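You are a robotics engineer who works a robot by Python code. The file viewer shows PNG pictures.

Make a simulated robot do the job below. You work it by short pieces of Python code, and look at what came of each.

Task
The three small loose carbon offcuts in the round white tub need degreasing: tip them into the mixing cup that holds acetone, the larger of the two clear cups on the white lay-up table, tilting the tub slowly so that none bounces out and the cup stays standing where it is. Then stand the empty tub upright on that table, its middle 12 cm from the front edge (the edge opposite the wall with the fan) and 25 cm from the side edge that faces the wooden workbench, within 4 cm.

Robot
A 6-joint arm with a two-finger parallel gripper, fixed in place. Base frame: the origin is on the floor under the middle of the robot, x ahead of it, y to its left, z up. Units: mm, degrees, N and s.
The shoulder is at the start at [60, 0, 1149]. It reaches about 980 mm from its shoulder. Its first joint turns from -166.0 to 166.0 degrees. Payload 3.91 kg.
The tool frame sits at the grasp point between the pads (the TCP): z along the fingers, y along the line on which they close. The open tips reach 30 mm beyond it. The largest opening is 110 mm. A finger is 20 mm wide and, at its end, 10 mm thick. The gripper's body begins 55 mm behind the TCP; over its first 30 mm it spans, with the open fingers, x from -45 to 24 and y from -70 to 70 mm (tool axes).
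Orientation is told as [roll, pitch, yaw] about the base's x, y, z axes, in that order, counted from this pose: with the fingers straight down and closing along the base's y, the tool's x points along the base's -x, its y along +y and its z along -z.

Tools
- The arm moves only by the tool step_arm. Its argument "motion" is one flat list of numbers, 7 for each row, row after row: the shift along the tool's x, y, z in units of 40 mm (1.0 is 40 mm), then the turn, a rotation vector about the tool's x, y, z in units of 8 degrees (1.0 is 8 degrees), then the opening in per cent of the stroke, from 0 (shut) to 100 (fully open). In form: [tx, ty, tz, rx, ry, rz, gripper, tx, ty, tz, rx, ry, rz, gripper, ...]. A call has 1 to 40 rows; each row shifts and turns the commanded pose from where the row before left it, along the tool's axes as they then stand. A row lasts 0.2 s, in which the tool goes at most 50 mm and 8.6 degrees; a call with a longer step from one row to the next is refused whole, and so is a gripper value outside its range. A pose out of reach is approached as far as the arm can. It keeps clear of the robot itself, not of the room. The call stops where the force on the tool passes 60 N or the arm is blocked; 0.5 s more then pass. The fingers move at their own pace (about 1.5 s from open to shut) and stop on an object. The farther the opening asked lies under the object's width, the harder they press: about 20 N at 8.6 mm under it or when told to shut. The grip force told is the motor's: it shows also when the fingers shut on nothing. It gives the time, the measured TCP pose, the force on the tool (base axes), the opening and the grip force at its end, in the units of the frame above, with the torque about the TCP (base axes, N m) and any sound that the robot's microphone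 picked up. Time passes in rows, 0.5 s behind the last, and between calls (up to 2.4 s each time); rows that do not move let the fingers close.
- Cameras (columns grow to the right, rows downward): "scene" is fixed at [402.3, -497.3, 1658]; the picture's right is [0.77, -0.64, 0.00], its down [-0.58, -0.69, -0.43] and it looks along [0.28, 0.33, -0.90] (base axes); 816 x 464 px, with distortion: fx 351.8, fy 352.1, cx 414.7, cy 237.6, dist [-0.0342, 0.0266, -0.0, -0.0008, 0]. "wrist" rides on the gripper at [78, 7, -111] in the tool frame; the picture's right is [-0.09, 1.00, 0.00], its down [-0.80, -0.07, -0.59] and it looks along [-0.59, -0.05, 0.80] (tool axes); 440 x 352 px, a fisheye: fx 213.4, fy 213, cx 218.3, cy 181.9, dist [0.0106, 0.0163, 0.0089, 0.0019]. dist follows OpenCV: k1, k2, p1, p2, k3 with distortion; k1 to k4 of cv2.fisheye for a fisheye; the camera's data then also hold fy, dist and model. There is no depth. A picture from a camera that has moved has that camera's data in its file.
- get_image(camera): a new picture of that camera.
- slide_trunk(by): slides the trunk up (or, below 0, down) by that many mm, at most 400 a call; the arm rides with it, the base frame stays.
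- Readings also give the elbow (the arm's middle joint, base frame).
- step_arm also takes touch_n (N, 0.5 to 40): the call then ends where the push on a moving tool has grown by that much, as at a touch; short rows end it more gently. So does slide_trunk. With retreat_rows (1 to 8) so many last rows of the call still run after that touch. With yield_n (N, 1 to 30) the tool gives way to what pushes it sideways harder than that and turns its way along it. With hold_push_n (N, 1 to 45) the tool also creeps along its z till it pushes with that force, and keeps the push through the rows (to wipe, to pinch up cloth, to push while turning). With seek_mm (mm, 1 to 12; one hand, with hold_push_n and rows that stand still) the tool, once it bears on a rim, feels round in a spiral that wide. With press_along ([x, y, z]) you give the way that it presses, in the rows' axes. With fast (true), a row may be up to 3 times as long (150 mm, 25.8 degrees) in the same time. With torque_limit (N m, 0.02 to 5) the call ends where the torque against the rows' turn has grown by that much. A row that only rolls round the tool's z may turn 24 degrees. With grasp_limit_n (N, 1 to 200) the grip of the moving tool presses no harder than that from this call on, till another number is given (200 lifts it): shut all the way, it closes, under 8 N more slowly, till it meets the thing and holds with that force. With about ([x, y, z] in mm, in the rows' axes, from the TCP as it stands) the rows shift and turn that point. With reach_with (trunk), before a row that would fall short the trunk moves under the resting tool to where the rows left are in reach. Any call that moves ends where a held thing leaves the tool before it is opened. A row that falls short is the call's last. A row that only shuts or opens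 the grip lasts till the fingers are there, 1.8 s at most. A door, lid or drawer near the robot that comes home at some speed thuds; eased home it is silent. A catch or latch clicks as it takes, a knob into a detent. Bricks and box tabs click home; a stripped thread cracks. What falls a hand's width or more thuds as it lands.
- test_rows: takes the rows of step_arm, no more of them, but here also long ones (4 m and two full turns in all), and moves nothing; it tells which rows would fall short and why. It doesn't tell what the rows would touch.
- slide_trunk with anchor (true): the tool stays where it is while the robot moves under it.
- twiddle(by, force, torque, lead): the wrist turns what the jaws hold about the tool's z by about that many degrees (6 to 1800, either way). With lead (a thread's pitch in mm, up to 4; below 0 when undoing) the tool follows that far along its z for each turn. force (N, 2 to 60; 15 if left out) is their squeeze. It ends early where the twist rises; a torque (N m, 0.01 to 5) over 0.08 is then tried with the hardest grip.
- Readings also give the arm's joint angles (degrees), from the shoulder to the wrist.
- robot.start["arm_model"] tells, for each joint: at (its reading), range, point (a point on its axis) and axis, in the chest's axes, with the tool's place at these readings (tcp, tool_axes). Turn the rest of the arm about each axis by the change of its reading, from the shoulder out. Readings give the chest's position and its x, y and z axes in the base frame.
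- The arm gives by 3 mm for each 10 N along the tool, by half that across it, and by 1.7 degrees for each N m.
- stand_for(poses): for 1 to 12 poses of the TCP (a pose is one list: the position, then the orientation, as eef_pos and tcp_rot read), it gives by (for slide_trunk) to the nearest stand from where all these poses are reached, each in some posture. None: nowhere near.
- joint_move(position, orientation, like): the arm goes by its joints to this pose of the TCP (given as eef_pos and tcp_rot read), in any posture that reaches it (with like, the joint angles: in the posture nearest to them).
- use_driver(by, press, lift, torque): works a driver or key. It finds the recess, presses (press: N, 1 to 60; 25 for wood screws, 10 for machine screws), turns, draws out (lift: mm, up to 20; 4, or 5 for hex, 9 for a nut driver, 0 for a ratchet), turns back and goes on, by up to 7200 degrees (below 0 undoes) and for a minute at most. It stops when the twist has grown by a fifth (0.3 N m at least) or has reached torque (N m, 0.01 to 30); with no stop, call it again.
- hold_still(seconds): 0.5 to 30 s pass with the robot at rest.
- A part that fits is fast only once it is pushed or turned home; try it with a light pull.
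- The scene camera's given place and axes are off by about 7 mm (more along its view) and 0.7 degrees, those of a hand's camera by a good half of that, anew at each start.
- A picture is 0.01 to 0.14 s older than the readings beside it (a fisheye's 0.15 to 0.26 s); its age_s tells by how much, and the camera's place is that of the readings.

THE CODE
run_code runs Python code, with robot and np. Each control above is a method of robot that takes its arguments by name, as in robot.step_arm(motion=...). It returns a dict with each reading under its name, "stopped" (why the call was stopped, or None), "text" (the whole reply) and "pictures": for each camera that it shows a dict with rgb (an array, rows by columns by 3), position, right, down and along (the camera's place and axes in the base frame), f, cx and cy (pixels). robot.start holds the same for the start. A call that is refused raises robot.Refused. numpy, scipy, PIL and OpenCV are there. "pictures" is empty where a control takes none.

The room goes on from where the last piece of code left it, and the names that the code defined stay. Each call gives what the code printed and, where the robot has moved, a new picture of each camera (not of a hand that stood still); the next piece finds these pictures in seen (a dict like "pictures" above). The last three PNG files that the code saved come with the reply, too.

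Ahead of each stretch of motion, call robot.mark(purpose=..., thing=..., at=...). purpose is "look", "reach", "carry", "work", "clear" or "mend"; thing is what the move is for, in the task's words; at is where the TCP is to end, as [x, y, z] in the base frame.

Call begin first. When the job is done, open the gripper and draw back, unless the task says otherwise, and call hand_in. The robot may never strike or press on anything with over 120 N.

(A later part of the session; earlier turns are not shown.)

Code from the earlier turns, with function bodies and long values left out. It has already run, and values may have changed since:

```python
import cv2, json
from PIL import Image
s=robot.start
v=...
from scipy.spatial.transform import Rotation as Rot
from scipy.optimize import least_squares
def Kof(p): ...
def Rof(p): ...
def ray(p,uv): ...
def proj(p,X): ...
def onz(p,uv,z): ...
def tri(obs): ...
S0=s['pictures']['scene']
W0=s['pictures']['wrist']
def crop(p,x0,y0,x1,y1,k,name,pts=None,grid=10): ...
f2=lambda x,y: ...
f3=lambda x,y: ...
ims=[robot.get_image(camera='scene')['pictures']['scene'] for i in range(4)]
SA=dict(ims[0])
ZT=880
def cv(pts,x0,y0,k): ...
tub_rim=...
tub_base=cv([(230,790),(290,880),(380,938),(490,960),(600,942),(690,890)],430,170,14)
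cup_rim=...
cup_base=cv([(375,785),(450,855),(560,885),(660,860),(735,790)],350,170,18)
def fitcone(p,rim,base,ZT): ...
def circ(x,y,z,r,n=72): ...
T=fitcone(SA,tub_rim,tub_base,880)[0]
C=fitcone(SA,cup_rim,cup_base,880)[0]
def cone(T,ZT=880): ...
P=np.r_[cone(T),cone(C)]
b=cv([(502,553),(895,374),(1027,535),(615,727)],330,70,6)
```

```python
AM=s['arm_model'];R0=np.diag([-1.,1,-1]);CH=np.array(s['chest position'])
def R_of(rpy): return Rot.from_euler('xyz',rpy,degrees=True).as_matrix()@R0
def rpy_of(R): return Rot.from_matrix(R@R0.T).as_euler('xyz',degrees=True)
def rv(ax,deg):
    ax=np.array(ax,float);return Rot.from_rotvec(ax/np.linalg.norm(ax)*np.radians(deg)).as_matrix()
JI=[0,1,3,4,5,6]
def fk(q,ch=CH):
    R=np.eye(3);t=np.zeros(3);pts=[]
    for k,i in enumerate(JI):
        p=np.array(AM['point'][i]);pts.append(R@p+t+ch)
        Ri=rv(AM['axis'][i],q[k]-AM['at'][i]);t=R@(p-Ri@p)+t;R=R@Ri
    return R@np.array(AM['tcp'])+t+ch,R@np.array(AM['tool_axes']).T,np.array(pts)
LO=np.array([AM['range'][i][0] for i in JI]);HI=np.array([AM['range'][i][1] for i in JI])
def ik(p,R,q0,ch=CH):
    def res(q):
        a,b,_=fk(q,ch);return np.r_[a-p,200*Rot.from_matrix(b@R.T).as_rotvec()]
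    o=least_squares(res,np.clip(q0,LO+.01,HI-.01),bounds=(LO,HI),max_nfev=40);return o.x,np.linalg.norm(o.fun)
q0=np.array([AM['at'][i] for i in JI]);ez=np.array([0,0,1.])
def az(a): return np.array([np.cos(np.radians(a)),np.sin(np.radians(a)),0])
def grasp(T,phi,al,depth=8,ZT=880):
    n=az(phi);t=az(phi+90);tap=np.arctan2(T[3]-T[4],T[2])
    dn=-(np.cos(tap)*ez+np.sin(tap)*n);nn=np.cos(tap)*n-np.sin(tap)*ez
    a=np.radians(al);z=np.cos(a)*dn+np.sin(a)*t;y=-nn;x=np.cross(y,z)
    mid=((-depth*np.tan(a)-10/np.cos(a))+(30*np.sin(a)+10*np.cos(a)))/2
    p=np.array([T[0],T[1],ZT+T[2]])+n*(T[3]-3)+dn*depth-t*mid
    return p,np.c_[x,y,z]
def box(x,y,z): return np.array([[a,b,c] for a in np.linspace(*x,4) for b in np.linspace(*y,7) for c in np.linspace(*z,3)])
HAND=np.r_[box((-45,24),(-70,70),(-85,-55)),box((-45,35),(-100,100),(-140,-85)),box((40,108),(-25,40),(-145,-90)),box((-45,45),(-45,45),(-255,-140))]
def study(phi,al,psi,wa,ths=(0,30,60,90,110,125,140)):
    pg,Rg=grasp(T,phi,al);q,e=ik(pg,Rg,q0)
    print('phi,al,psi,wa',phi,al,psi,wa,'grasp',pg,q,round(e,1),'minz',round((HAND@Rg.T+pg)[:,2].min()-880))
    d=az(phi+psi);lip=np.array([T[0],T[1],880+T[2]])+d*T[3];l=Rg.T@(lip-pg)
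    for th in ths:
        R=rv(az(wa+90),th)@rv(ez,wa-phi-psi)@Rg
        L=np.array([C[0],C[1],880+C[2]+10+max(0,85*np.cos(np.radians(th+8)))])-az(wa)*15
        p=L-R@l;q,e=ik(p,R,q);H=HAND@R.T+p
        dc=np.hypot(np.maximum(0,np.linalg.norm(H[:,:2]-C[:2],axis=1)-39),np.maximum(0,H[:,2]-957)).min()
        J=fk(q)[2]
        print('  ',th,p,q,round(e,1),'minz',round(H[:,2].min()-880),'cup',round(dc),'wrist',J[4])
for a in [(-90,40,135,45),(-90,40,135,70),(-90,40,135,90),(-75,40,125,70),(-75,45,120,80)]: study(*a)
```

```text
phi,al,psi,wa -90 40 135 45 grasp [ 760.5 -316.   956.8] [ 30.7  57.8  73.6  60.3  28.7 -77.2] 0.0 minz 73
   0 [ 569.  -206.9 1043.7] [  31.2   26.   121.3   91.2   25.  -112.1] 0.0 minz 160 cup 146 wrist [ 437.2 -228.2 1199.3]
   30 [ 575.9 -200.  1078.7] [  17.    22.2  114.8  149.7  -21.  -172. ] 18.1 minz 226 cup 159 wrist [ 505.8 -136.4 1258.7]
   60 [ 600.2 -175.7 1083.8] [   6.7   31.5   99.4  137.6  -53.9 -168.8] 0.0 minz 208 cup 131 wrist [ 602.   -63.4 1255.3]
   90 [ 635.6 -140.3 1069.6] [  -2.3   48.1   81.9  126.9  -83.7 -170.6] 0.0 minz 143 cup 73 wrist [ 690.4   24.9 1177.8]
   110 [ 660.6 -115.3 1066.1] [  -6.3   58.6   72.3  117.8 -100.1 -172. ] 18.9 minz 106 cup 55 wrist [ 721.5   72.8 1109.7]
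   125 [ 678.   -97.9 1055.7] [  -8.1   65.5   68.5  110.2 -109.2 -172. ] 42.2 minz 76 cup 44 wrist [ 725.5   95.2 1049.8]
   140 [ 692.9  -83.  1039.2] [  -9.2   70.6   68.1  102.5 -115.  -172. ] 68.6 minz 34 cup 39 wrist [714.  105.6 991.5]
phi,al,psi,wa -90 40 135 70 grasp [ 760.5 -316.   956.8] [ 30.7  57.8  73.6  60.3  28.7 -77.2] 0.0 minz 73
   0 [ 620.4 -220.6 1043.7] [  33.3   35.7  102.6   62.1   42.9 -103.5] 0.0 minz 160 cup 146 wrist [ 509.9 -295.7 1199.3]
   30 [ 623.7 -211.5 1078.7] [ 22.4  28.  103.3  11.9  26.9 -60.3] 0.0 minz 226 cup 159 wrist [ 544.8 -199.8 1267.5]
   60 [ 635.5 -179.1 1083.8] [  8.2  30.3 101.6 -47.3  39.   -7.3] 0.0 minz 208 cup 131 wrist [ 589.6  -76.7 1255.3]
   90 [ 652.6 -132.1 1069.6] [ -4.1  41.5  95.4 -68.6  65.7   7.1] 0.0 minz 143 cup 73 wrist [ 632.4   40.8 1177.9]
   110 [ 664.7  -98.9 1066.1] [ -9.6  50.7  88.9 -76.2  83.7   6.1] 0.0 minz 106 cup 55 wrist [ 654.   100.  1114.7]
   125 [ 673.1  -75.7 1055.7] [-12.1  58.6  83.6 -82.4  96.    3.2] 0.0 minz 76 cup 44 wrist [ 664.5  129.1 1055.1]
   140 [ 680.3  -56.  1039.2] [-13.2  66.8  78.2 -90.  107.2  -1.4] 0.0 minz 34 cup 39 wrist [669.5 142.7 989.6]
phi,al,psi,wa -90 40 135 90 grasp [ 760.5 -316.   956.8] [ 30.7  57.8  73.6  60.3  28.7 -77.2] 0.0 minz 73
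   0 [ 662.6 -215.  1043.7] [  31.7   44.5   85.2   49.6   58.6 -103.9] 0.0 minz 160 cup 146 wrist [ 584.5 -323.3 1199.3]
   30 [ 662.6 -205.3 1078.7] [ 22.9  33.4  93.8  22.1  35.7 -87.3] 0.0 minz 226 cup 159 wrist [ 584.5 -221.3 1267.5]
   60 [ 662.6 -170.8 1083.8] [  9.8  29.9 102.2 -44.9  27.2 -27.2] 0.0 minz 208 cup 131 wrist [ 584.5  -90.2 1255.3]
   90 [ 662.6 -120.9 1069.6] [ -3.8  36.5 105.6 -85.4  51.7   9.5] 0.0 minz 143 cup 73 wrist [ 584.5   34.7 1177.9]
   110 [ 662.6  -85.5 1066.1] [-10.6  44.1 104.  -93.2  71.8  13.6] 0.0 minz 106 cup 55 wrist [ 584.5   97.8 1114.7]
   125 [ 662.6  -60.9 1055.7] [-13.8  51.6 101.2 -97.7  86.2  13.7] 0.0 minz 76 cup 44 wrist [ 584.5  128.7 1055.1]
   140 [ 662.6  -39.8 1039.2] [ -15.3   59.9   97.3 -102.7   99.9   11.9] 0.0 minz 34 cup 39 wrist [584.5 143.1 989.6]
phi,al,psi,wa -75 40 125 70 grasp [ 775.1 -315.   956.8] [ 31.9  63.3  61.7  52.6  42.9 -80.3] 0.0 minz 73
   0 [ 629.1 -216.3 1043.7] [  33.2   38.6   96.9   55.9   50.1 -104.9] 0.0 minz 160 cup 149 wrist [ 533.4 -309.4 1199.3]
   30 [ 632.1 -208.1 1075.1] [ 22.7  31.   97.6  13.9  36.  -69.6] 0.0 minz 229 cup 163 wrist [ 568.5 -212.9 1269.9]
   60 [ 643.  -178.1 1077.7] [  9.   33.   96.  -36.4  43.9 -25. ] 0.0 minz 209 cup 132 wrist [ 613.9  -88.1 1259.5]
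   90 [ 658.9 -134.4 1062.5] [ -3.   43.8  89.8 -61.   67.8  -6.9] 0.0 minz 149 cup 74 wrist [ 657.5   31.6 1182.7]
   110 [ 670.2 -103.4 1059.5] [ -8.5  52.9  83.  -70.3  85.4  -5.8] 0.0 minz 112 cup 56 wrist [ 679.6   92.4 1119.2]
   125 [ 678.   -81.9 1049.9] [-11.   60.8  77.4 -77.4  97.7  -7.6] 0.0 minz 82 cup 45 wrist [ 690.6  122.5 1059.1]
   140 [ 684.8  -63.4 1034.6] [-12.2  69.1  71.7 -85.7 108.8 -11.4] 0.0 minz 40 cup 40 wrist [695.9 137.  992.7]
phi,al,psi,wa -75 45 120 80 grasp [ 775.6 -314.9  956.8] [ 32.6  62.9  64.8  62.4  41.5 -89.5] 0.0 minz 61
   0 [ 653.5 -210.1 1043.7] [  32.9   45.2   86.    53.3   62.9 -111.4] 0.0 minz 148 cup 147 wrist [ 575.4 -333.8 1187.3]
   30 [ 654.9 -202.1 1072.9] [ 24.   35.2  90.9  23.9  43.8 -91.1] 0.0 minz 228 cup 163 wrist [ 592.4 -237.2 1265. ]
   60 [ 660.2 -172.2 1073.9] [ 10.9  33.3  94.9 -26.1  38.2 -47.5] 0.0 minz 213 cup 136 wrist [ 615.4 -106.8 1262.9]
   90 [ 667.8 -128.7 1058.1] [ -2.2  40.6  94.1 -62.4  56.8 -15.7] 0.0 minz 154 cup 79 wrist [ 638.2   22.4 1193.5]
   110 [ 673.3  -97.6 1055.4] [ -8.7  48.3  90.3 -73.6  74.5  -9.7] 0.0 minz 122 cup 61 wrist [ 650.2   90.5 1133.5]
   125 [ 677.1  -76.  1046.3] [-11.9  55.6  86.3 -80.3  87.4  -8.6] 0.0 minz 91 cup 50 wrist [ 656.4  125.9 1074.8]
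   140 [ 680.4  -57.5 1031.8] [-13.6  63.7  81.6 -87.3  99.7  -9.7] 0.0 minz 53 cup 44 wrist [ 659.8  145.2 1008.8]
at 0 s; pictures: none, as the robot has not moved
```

```python
for a in [(-80,36,120,75),(-80,38,118,75)]: study(*a,ths=(0,30,60,90,110,125,135,145))
print('small cup',onz(SA,cv([(615,275)],330,70,6),880))
def rows_of(start,path):
    p,R=start;out=[]
    for pp,RR,g in path:
        out+=list(R.T@(pp-p)/40)+list(np.degrees(Rot.from_matrix(R.T@RR).as_rotvec())/8)+[g];p,R=pp,RR
    return [float(x) for x in out]
def pose(r): return np.array(r['eef_pos'],float),R_of(r['tcp_rot'])
def slerp(Ra,Rb,u): return Ra@Rot.from_rotvec(u*Rot.from_matrix(Ra.T@Rb).as_rotvec()).as_matrix()
def ease(u): u=np.clip(u,0,1);return u*u*(3-2*u)
def bez(P,u):
    P=[np.array(p,float) for p in P]
    while len(P)>1:P=[a*(1-u)+b*u for a,b in zip(P,P[1:])]
    return P[0]
def chk(rows):
    a=np.array(rows).reshape(-1,7);print('rows',len(a),'max mm',(np.linalg.norm(a[:,:3],axis=1)*40).max().round(1),'max deg',(np.linalg.norm(a[:,3:6],axis=1)*8).max().round(1))
PHI,AL=-80,37
pg,Rg=grasp(T,PHI,AL)
app=Rg[:,2]-0.6*ez;app/=np.linalg.norm(app)
pre=pg-app*85
p0,Ra=pose(s);N=18
path=[(bez([p0,p0+[180,0,-40],pre-app*120,pre],ease(u)),slerp(Ra,Rg,ease(u)),100-60*ease(u*1.3)) for u in np.arange(1,N+1)/N]
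rows=rows_of((p0,Ra),path);chk(rows);print(pg,pre,rpy_of(Rg))
print(robot.test_rows(motion=rows)['text'])
q=q0
for pp,RR,g in path:
    q,e=ik(pp,RR,q);print(pp,q,round(e,1))
```

```text
phi,al,psi,wa -80 36 120 75 grasp [ 770.1 -315.8  956.8] [ 31.1  61.9  63.2  46.7  40.1 -71.3] 0.0 minz 83
   0 [ 643.1 -212.6 1043.7] [  31.4   42.    88.4   45.4   57.  -102. ] 0.0 minz 170 cup 152 wrist [ 573.8 -313.7 1208. ]
   30 [ 645.2 -204.6 1073.2] [ 21.3  34.4  90.9   9.   44.1 -72.8] 0.0 minz 234 cup 164 wrist [ 601.2 -211.5 1273.3]
   60 [ 653.1 -175.2 1074.4] [  8.2  35.7  91.6 -35.   48.9 -34.3] 0.0 minz 205 cup 128 wrist [ 635.6  -83.  1256.7]
   90 [ 664.7 -132.1 1058.7] [ -3.5  45.8  87.4 -61.   70.3 -13.7] 0.0 minz 145 cup 71 wrist [ 667.8   37.1 1174.4]
   110 [ 672.9 -101.5 1055.9] [ -8.8  54.5  81.7 -71.3  87.3 -10.7] 0.0 minz 110 cup 52 wrist [ 683.7   96.4 1108.4]
   125 [ 678.6  -80.2 1046.8] [-11.2  62.2  76.7 -78.7  99.5 -11.2] 0.0 minz 79 cup 42 wrist [ 691.2  124.4 1047.3]
   135 [ 682.   -67.5 1037.6] [-12.   67.6  73.2 -84.3 107.2 -12.8] 0.0 minz 50 cup 38 wrist [ 693.8  134.2 1003.2]
   145 [ 684.9  -56.6 1026.3] [-12.1  73.   69.5 -90.6 114.4 -15.4] 0.0 minz 5 cup 35 wrist [694.4 136.4 958. ]
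phi,al,psi,wa -80 38 118 75 grasp [ 770.2 -315.8  956.8] [ 31.4  61.5  64.7  50.7  39.  -75.2] 0.0 minz 78
   0 [ 644.6 -211.3 1043.7] [  31.8   42.8   87.8   47.    58.7 -104.8] 0.0 minz 165 cup 152 wrist [ 574.5 -318.5 1203.8]
   30 [ 646.7 -203.5 1072.4] [ 21.9  34.8  90.4  11.9  45.  -77. ] 0.0 minz 233 cup 165 wrist [ 601.6 -217.7 1271.8]
   60 [ 654.4 -174.6 1072.9] [  8.8  35.7  91.2 -32.2  48.3 -38.4] 0.0 minz 207 cup 130 wrist [ 636.   -89.2 1258.4]
   90 [ 665.7 -132.4 1057. ] [ -3.1  45.4  87.2 -59.4  68.9 -16.5] 0.0 minz 148 cup 73 wrist [ 668.6   32.5 1178.8]
   110 [ 673.8 -102.4 1054.3] [ -8.5  54.   81.6 -69.9  85.9 -13. ] 0.0 minz 114 cup 55 wrist [ 684.9   93.4 1114. ]
   125 [ 679.4  -81.4 1045.4] [-11.   61.7  76.6 -77.4  98.1 -13.2] 0.0 minz 83 cup 44 wrist [ 692.9  123.  1053.3]
   135 [ 682.7  -69.  1036.4] [-11.9  67.1  73.  -82.9 105.8 -14.6] 0.0 minz 55 cup 40 wrist [ 695.8  133.8 1009.3]
   145 [ 685.6  -58.3 1025.3] [-12.2  72.5  69.4 -89.1 113.  -17. ] 0.0 minz 13 cup 37 wrist [696.6 137.  964.1]
small cup [[933.7  55.1 880. ]]
rows 18 max mm 46.4 max deg 3.2
[ 770.1 -315.8  956.8] [ 738.  -327.6 1034.6] [  9.7 -36.6   4.2]
every row is in reach
[ 323.2 -338.  1309.9] [ 52.3   2.8  97.8   0.3  79.3 -52.5] 0.0
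[ 337.  -338.  1306.6] [ 51.2   3.9  97.    1.2  78.6 -51.8] 0.0
[ 358.6 -338.1 1300.7] [ 49.7   5.6  95.9   2.6  77.4 -50.9] 0.0
[ 386.9 -338.2 1291.9] [ 47.9   8.   94.3   4.4  75.6 -49.9] 0.0
[ 420.7 -338.5 1279.8] [ 45.8  11.1  92.5   6.6  73.3 -49. ] 0.0
[ 458.4 -338.8 1264.2] [ 43.7  14.7  90.3   9.1  70.5 -48.3] 0.0
[ 498.5 -339.  1245.3] [ 41.7  18.8  87.8  11.8  67.4 -48.2] 0.0
[ 539.2 -339.2 1223.3] [ 39.9  23.2  85.   14.8  64.  -48.6] 0.0
[ 578.7 -339.1 1199. ] [ 38.3  27.8  82.2  18.   60.6 -49.6] 0.0
[ 615.5 -338.6 1173.3] [ 37.   32.4  79.3  21.5  57.3 -51.2] 0.0
[ 648.1 -337.7 1147.1] [ 35.9  36.8  76.7  25.2  54.2 -53.4] 0.0
[ 675.6 -336.5 1121.6] [ 35.   40.8  74.4  29.1  51.4 -56.2] 0.0
[ 697.6 -334.8 1097.9] [ 34.4  44.3  72.5  33.   49.  -59.3] 0.0
[ 714.1 -332.9 1076.8] [ 34.   47.2  71.3  36.9  46.9 -62.7] 0.0
[ 725.6 -330.9 1059.3] [ 33.7  49.4  70.6  40.4  45.3 -65.9] 0.0
[ 732.9 -329.2 1046. ] [ 33.6  51.   70.3  43.4  44.1 -68.8] 0.0
[ 736.8 -328.  1037.6] [ 33.5  51.9  70.2  45.4  43.4 -70.8] 0.0
[ 738.  -327.6 1034.6] [ 33.5  52.2  70.2  46.1  43.2 -71.5] 0.0
at 0 s; pictures: scene, wrist
```

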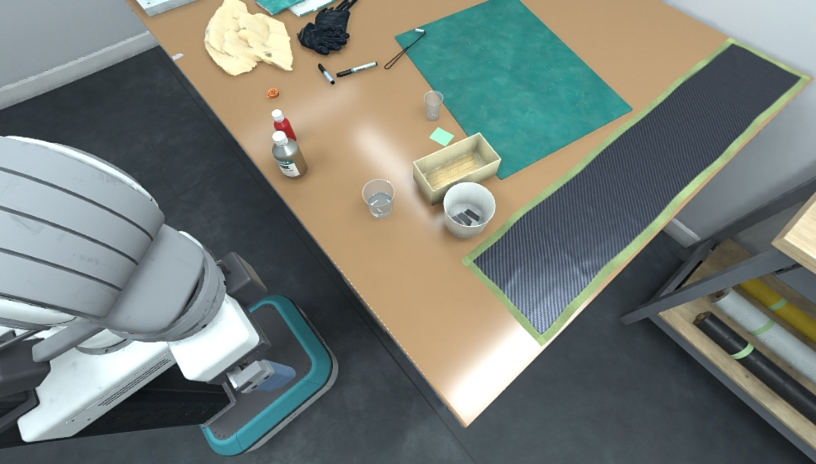

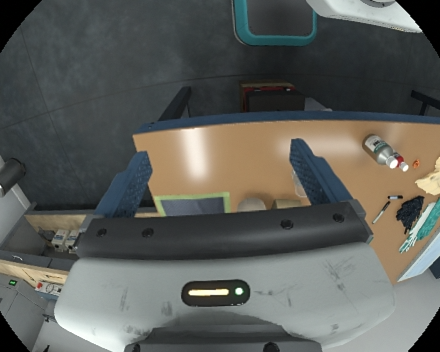

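```python
robot.mark(purpose='reach',thing='round white tub',at=[float(x) for x in pg])
r=robot.step_arm(motion=rows);print(r['text'])
W1=robot.get_image(camera='wrist')['pictures']['wrist'];S1=robot.get_image(camera='scene')['pictures']['scene']
crop(W1,0,0,440,352,3,'a.png',proj(W1,P),grid=20)
crop(W1,170,50,370,220,7,'b.png',grid=10)
```

```text
time: 4.2
eef_pos: [737.4, -330.0, 1036.9]
tcp_rot: [9.6, -36.4, 4.2]
ft_force: [-0.6, 0.7, 0.8]
ft_torque: [-0.01, 0.0, 0.02]
gripper_width: 44.2
grasp_force: 0.1
joint angles: [33.6, 52.2, 0.0, 70.0, 45.7, 43.3, -71.1]
elbow: [341.5, -187.9, 1363.1]
joints allow a turn about the tool's z of: [240.0, -100.0]
trunk travel left (down, up): [-574.0, 36.0]
chest position: [0.4, -0.0, 1147.6]
chest axes: [[1.0, -0.0001, -0.0002], [0.0001, 1.0, 0.0], [0.0002, 0.0, 1.0]]
at 4 s; pictures: scene, wrist, a.png, b.png
```

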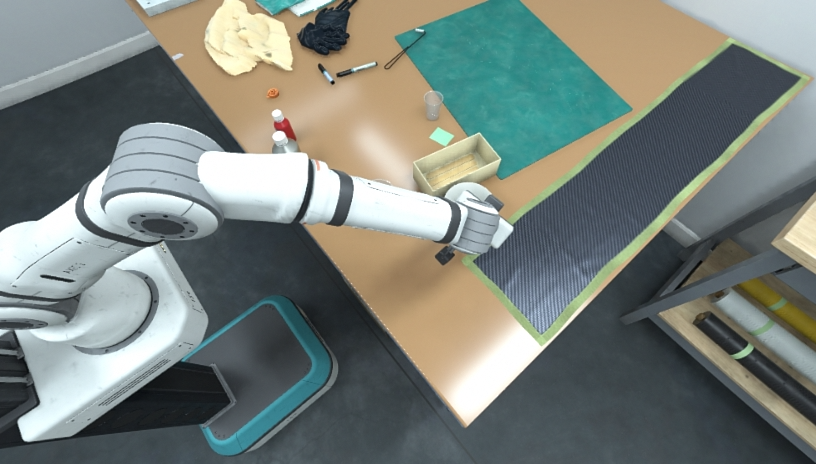

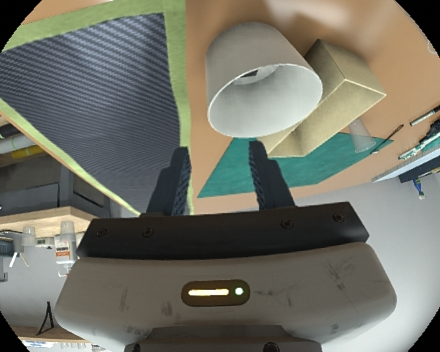

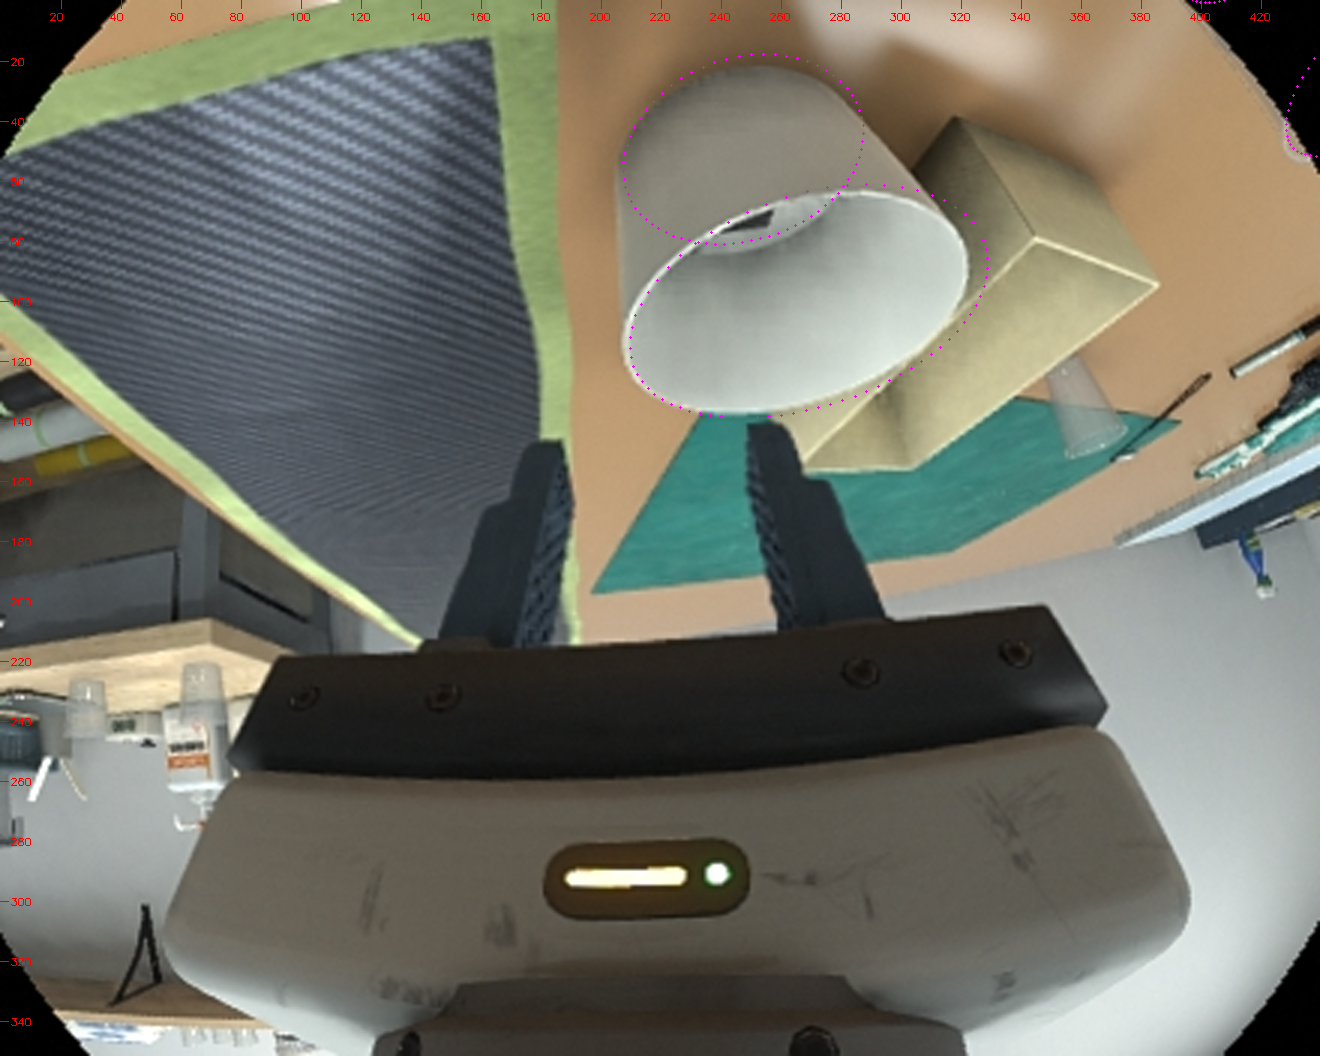

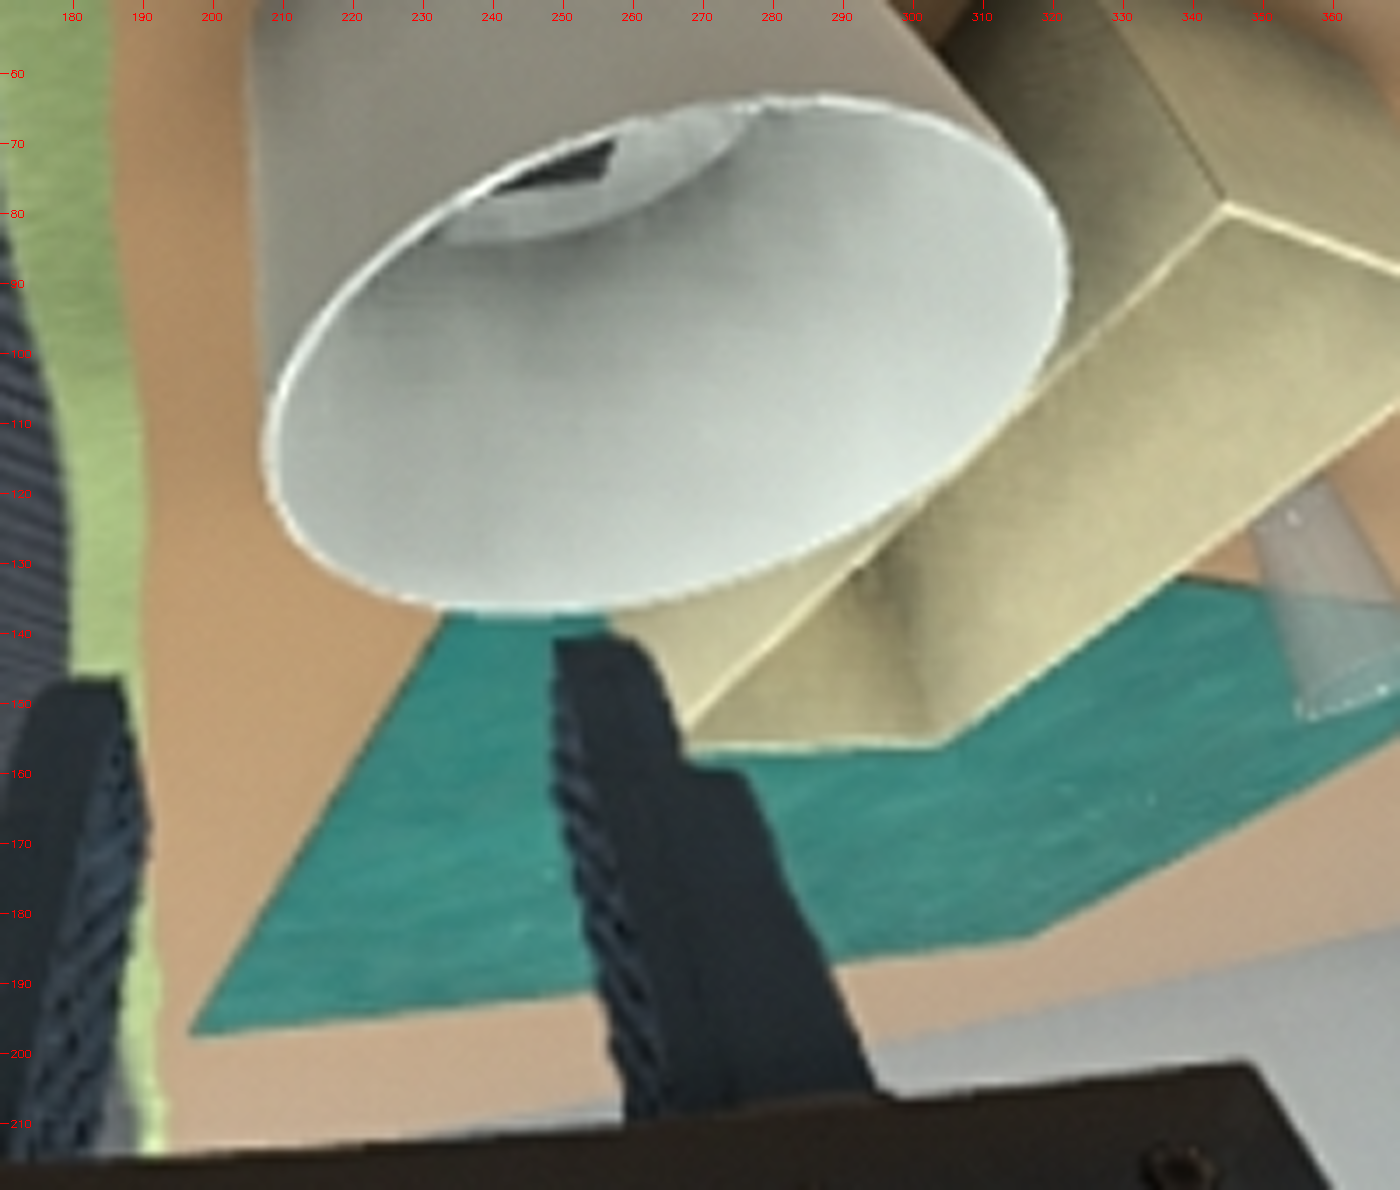

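```python
r1=r
crop(W1,150,0,400,110,6,'a.png',grid=10)
crop(W1,400,20,440,70,16,'b.png',grid=5)
for W,rr,w in((W0,s,110),(W1,r1,44.2)):
    p,R=pose(rr);print(R.T@(W['position']-p),proj(W,np.array([[10,-w/2,30],[10,w/2,30],[-10,-w/2,30],[-10,w/2,30]])@R.T+p))
crop(SA,380,0,660,200,5,'c.png',grid=10)
```

```text
[  76.8    7.  -112.4] [[145.8 147.5]
 [289.9 135.6]
 [152.2 169. ]
 [287.9 158.4]]
[  78.9    8.5 -110.3] [[185.5 146.8]
 [245.4 142. ]
 [189.8 169.3]
 [246.  165. ]]
at 4 s; pictures: a.png, b.png, c.png
```

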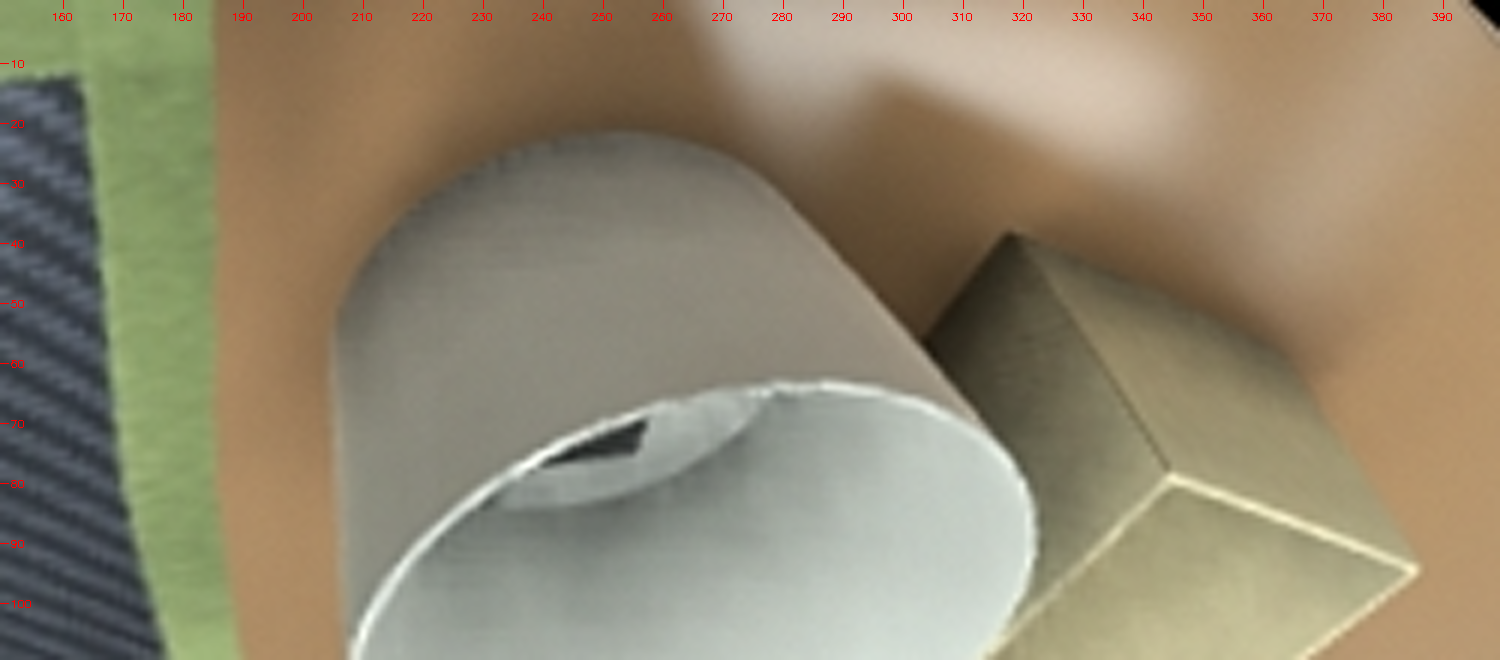

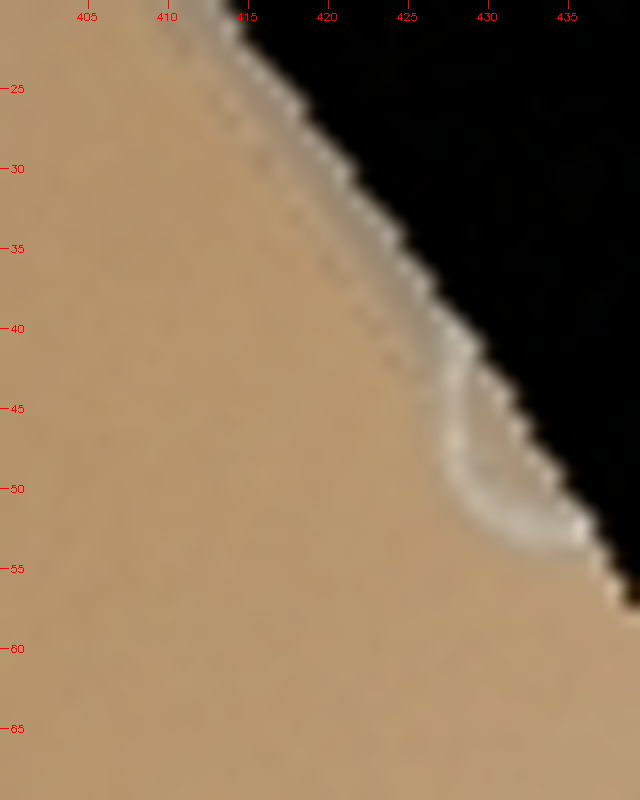

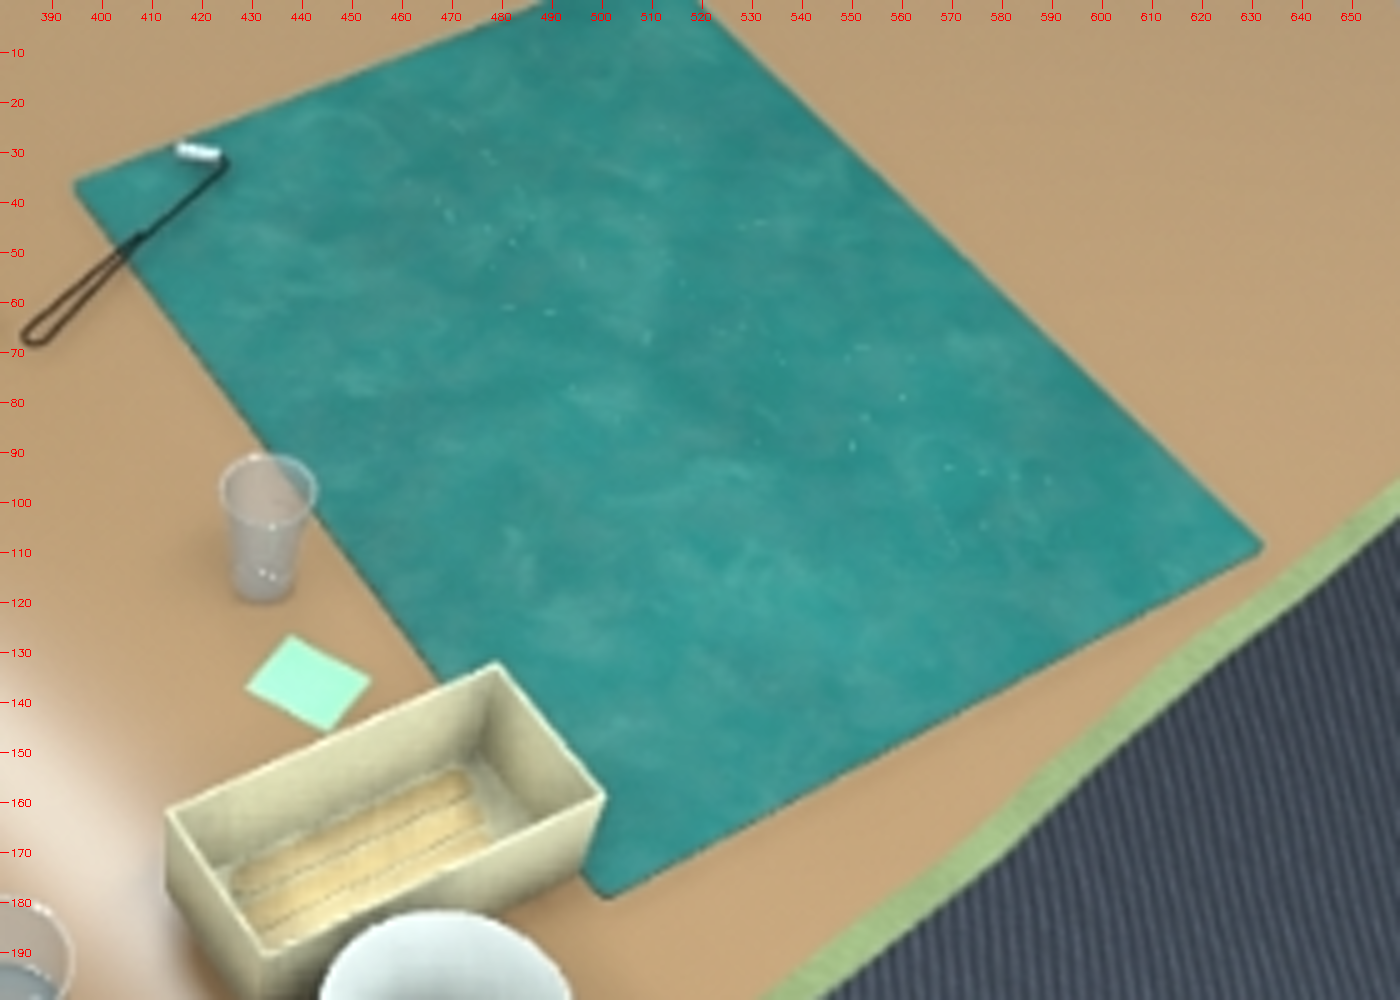

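```python
g=robot.get_image(camera='wrist');print(g['text'],g['pictures']['wrist']['position'],W1['position'],r1['pictures']['wrist']['position'])
cams={'S':SA,'W0':W0,'W1':W1}
A=lambda x,y:cv([(x,y)],150,0,6)[0];B=lambda x,y:cv([(x,y)],170,50,7)[0];Cc=lambda x,y:cv([(x,y)],380,0,5)[0]
D=lambda x,y:cv([(x,y)],350,120,8)[0];E=lambda x,y:cv([(x,y)],120,110,6)[0];F=lambda x,y:cv([(x,y)],440,240,6)[0];G=lambda x,y:cv([(x,y)],220,150,10)[0]
PTS=[ # (height over table or None, obs)
 (0,{'S':F(157,1130),'W0':E(76,151)}),
 (1,{'S':F(196,128),'W0':E(618,522),'W1':A(81,74)}),
 (1,{'S':F(607,571),'W0':E(241,541)}),
 (1,{'S':F(127,122),'W0':E(656,491)}),
 (0,{'S':D(655,690),'W0':G(553,490),'W1':A(1011,231)}),
 (0,{'S':D(506,462),'W0':G(805,502),'W1':A(1291,358)}),
 (None,{'S':D(664,565),'W1':A(1171,479)}),
 (None,{'S':D(511,340),'W1':A(1414,570)}),
 (None,{'S':D(1033,103),'W1':B(940,745)}),
 (2,{'S':Cc(1265,546),'W1':B(188,1036)}),
 (2,{'S':Cc(72,185),'W1':f3(1182,422)}),
 (None,{'S':f2(754,127),'W0':f3(1120,668),'W1':f3(1233,374)}),
 (None,{'S':f2(545,186),'W0':f3(1249,491)}),
 (None,{'S':f2(558,271),'W0':f3(1180,489)}),
]
CIR=[('S','T',1,tub_rim),('S','T',0,tub_base),('S','C',1,cup_rim),('S','C',0,cup_base),
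 ('W1','T',1,cv([(262,455),(280,370),(350,280),(450,203),(600,128),(790,94),(920,108),(1020,160),(1070,260),(1045,365),(960,462),(820,548),(660,600),(520,615),(390,598),(300,545)],170,50,7)),
 ('W1','T',0,cv([(345,290),(400,220),(490,160),(560,136),(630,130),(700,143),(750,170)],150,0,6)),
 ('W0','T',0,cv([(200,525),(260,487),(330,474),(400,495)],220,150,10)),
 ('W1','C',1,cv([(443,430),(455,495),(490,533),(540,548)],400,20,16)),
 ('W0','C',1,cv([(755,410),(770,450),(810,470),(850,474)],220,150,10))]
def adj(p,d):
    R=Rof(p);q=dict(p);q['position']=p['position']+R@d[:3];R=R@Rot.from_rotvec(np.radians(d[3:])).as_matrix()
    q['right'],q['down'],q['along']=R.T;return q
def circres(p,X,uv):
    c=proj(p,X);a=c;b=np.roll(c,-1,0);out=[]
    for u in uv:
        i=np.argmin(np.linalg.norm((a+b)/2-u,axis=1));t=b[i]-a[i];t/=np.linalg.norm(t);out.append(t[0]*(u-a[i])[1]-t[1]*(u-a[i])[0])
    return np.array(out)
def BA():
    X0=[tri([(cams[k],uv) for k,uv in o.items()])[0] for h,o in PTS]
    def res(v):
        cs={k:adj(p,v[:6] if k[0]=='S' else v[6:12]) for k,p in cams.items()}
        zt=v[12];ob={'T':v[13:18],'C':v[18:23]};X=v[23:].reshape(-1,3)
        out=[v[:6]/[4,4,7,.45,.45,.45],v[6:12]/[2.5,2.5,3.5,.3,.3,.3]]
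        for x,(h,o) in zip(X,PTS):
            if h is not None: out.append([(x[2]-zt-h)/1.])
            for k,uv in o.items(): out.append((proj(cs[k],x)[0]-uv)/.5)
        for k,n,top,uv in CIR:
            t=ob[n];out.append(circres(cs[k],circ(t[0],t[1],zt+t[2]*top,t[3] if top else t[4],180),uv)/.7)
        return np.concatenate(out)
    o=least_squares(res,np.r_[np.zeros(12),880,T,C,np.ravel(X0)],loss='soft_l1',x_scale='jac')
    return o
o=BA();v=o.x;sd=np.sqrt(np.diag(np.linalg.inv(o.jac.T@o.jac)))
np.set_printoptions(precision=2)
print(v[:6],v[6:12],v[12],v[13:18],v[18:23],v[23:].reshape(-1,3),sd[:23],np.abs(o.fun).max(),o.fun.std(),sep='\n')
```

```text
Traceback (most recent call last):
  File "code9", line 2, in <module>
    g=robot.get_image(camera='wrist');print(g['text'],g['pictures']['wrist']['position'],W1['position'],r1['pictures']['wrist']['position'])
                                                                                                        ~~~~~~~~~~~~~~^^^^^^^^^
KeyError: 'wrist'
at 4 s; pictures: none, as the robot has not moved
```

```python
print(g['text'],g['pictures']['wrist']['position'],W1['position'])
cams={'S':SA,'W0':W0,'W1':W1}
A=lambda x,y:cv([(x,y)],150,0,6)[0];B=lambda x,y:cv([(x,y)],170,50,7)[0];Cc=lambda x,y:cv([(x,y)],380,0,5)[0]
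D=lambda x,y:cv([(x,y)],350,120,8)[0];E=lambda x,y:cv([(x,y)],120,110,6)[0];F=lambda x,y:cv([(x,y)],440,240,6)[0];G=lambda x,y:cv([(x,y)],220,150,10)[0]
PTS=[ # (height over table or None, obs)
 (0,{'S':F(157,1130),'W0':E(76,151)}),
 (1,{'S':F(196,128),'W0':E(618,522),'W1':A(81,74)}),
 (1,{'S':F(607,571),'W0':E(241,541)}),
 (1,{'S':F(127,122),'W0':E(656,491)}),
 (0,{'S':D(655,690),'W0':G(553,490),'W1':A(1011,231)}),
 (0,{'S':D(506,462),'W0':G(805,502),'W1':A(1291,358)}),
 (None,{'S':D(664,565),'W1':A(1171,479)}),
 (None,{'S':D(511,340),'W1':A(1414,570)}),
 (None,{'S':D(1033,103),'W1':B(940,745)}),
 (2,{'S':Cc(1265,546),'W1':B(188,1036)}),
 (2,{'S':Cc(72,185),'W1':f3(1182,422)}),
 (None,{'S':f2(754,127),'W0':f3(1120,668),'W1':f3(1233,374)}),
 (None,{'S':f2(545,186),'W0':f3(1249,491)}),
 (None,{'S':f2(558,271),'W0':f3(1180,489)}),
]
CIR=[('S','T',1,tub_rim),('S','T',0,tub_base),('S','C',1,cup_rim),('S','C',0,cup_base),
 ('W1','T',1,cv([(262,455),(280,370),(350,280),(450,203),(600,128),(790,94),(920,108),(1020,160),(1070,260),(1045,365),(960,462),(820,548),(660,600),(520,615),(390,598),(300,545)],170,50,7)),
 ('W1','T',0,cv([(345,290),(400,220),(490,160),(560,136),(630,130),(700,143),(750,170)],150,0,6)),
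 ('W0','T',0,cv([(200,525),(260,487),(330,474),(400,495)],220,150,10)),
 ('W1','C',1,cv([(443,430),(455,495),(490,533),(540,548)],400,20,16)),
 ('W0','C',1,cv([(755,410),(770,450),(810,470),(850,474)],220,150,10))]
def adj(p,d):
    R=Rof(p);q=dict(p);q['position']=p['position']+R@d[:3];R=R@Rot.from_rotvec(np.radians(d[3:])).as_matrix()
    q['right'],q['down'],q['along']=R.T;return q
def circres(p,X,uv):
    c=proj(p,X);a=c;b=np.roll(c,-1,0);out=[]
    for u in uv:
        i=np.argmin(np.linalg.norm((a+b)/2-u,axis=1));t=b[i]-a[i];t/=np.linalg.norm(t);out.append(t[0]*(u-a[i])[1]-t[1]*(u-a[i])[0])
    return np.array(out)
def BA():
    X0=[tri([(cams[k],uv) for k,uv in o.items()])[0] for h,o in PTS]
    def res(v):
        cs={k:adj(p,v[:6] if k[0]=='S' else v[6:12]) for k,p in cams.items()}
        zt=v[12];ob={'T':v[13:18],'C':v[18:23]};X=v[23:].reshape(-1,3)
        out=[v[:6]/[4,4,7,.45,.45,.45],v[6:12]/[2.5,2.5,3.5,.3,.3,.3]]
        for x,(h,o) in zip(X,PTS):
            if h is not None: out.append([(x[2]-zt-h)/1.])
            for k,uv in o.items(): out.append((proj(cs[k],x)[0]-uv)/.5)
        for k,n,top,uv in CIR:
            t=ob[n];out.append(circres(cs[k],circ(t[0],t[1],zt+t[2]*top,t[3] if top else t[4],180),uv)/.7)
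        return np.concatenate(out)
    o=least_squares(res,np.r_[np.zeros(12),880,T,C,np.ravel(X0)],loss='soft_l1',x_scale='jac',max_nfev=30)
    return o
o=BA();v=o.x;sd=np.sqrt(np.diag(np.linalg.inv(o.jac.T@o.jac)))
np.set_printoptions(precision=2)
print(v[:6],v[6:12],v[12],v[13:18],v[18:23],v[23:].reshape(-1,3),sd[:23],np.abs(o.fun).max(),o.fun.std(),sep='\n')
```

```text
taken [ 609.6 -349.4 1078.8] [ 609.6 -349.4 1078.8]
[ 2.17 -1.1   0.65  0.04  0.12  0.02]
[ 0.22 -0.51 -0.27 -0.36  0.2   0.1 ]
881.4811140056754
[ 770.89 -260.04   78.88   60.15   50.32]
[ 628.15 -101.51   80.55   38.43   27.22]
[[ 453.81 -596.65  881.32]
 [ 707.46 -352.06  882.47]
 [ 702.01 -572.36  882.59]
 [ 688.14 -332.65  882.37]
 [ 733.29 -176.01  881.5 ]
 [ 752.45  -77.83  882.23]
 [ 735.83 -173.64  948.51]
 [ 753.31  -81.08  949.1 ]
 [ 945.63 -119.02  950.08]
 [1415.85 -313.24  883.37]
 [1072.49  400.14  883.15]
 [ 944.97  332.43  885.79]
 [ 624.82  435.82  883.21]
 [ 530.47  153.74 1005.69]]
[3.22 3.13 2.92 0.23 0.24 0.17 2.28 2.46 2.17 0.17 0.11 0.16 3.53 2.63
 2.42 1.62 0.51 1.05 2.52 2.71 1.98 0.44 1.25]
1.610212691067602
0.4259536042206892
at 4 s; pictures: none, as the robot has not moved
```

```python
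dS,dW,ZT,T,C=v[:6],v[6:12],v[12],v[13:18],v[18:23]
Rpre=Rg.copy()
pg,Rg=grasp(T,PHI,AL,8,ZT)
N=8
path=[(pre+(pg-pre)*ease(u),slerp(Rpre,Rg,ease(u)),40-12*u) for u in np.arange(1,N+1)/N]
path+=[(pg,Rg,28),(pg,Rg,0),(pg,Rg,0)]
rows=rows_of((pre,Rpre),path);chk(rows);print(pg,rpy_of(Rg))
robot.mark(purpose='reach',thing='round white tub',at=[float(x) for x in pg])
r2=robot.step_arm(motion=rows);print(r2['text'])
W2=robot.get_image(camera='wrist')['pictures']['wrist'];S2=robot.get_image(camera='scene')['pictures']['scene']
P=np.r_[cone(T,ZT),cone(C,ZT)]
crop(W2,0,0,440,352,3,'a.png',proj(adj(W2,dW),P),grid=20)
p,R=pose(r2);print(R.T@(W2['position']-p))
```

```text
rows 11 max mm 16.8 max deg 0.1
[ 776.96 -316.    952.42] [  8.87 -36.67   4.68]
time: 7.1
eef_pos: [776.5, -317.5, 952.8]
tcp_rot: [8.8, -37.0, 4.7]
ft_force: [0.4, -0.2, 0.2]
mean force: [-0.07, 0.01, 0.1]
ft_torque: [0.0, -0.05, 0.03]
gripper_width: 6.8
grasp_force: 20.0
joint angles: [31.0, 62.8, 0.0, 62.4, 48.3, 39.1, -73.0]
elbow: [380.2, -192.5, 1298.9]
joints allow a turn about the tool's z of: [240.0, -100.0]
trunk travel left (down, up): [-574.0, 36.0]
chest position: [0.5, -0.1, 1147.6]
chest axes: [[1.0, -0.0001, -0.0002], [0.0001, 1.0, 0.0], [0.0002, 0.0, 1.0]]
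[  76.31    7.65 -111.24]
at 7 s; pictures: scene, wrist, a.png
```

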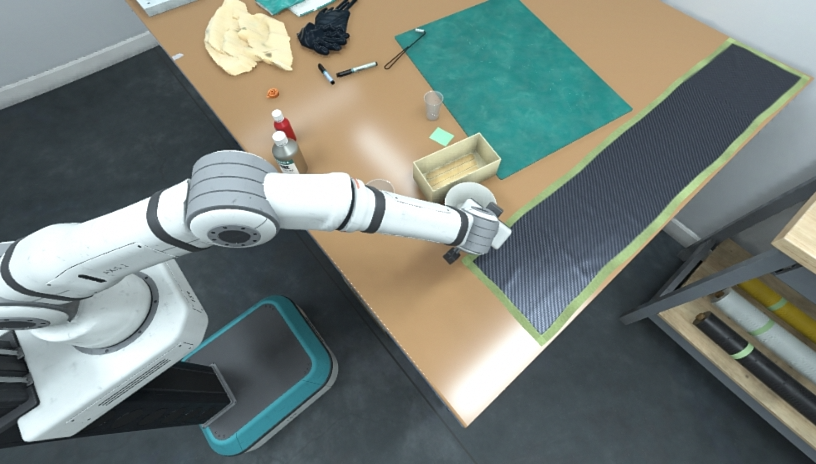

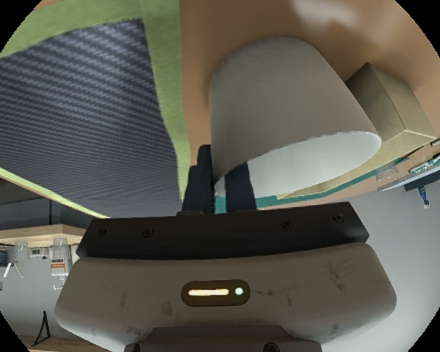

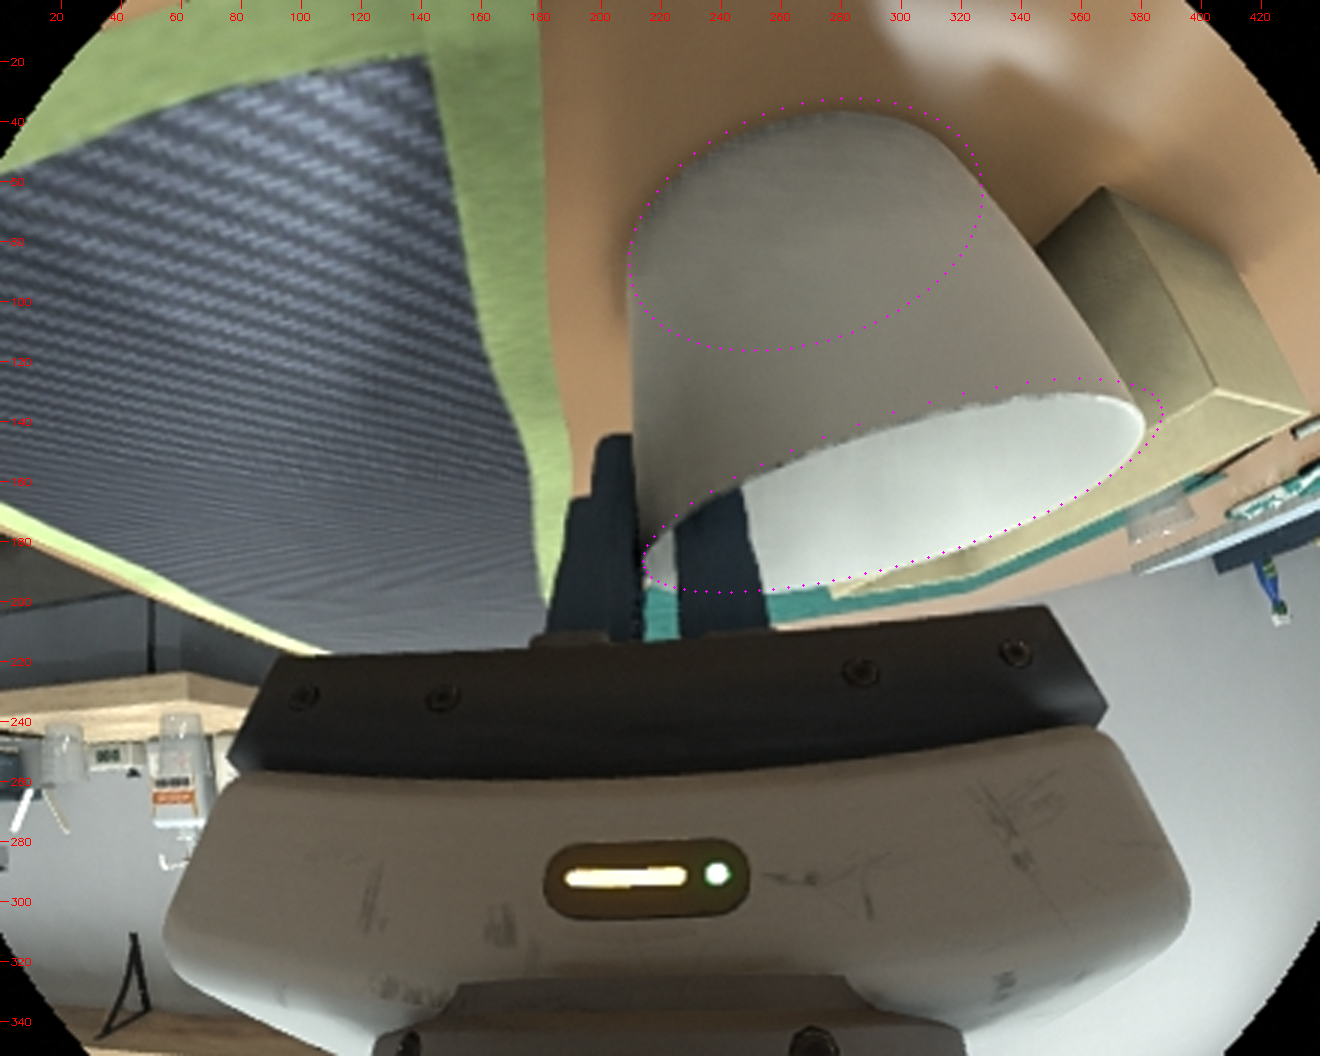

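```python
crop(W2,195,25,395,205,7,'a.png',grid=10)
```

```text
at 7 s; pictures: a.png
```

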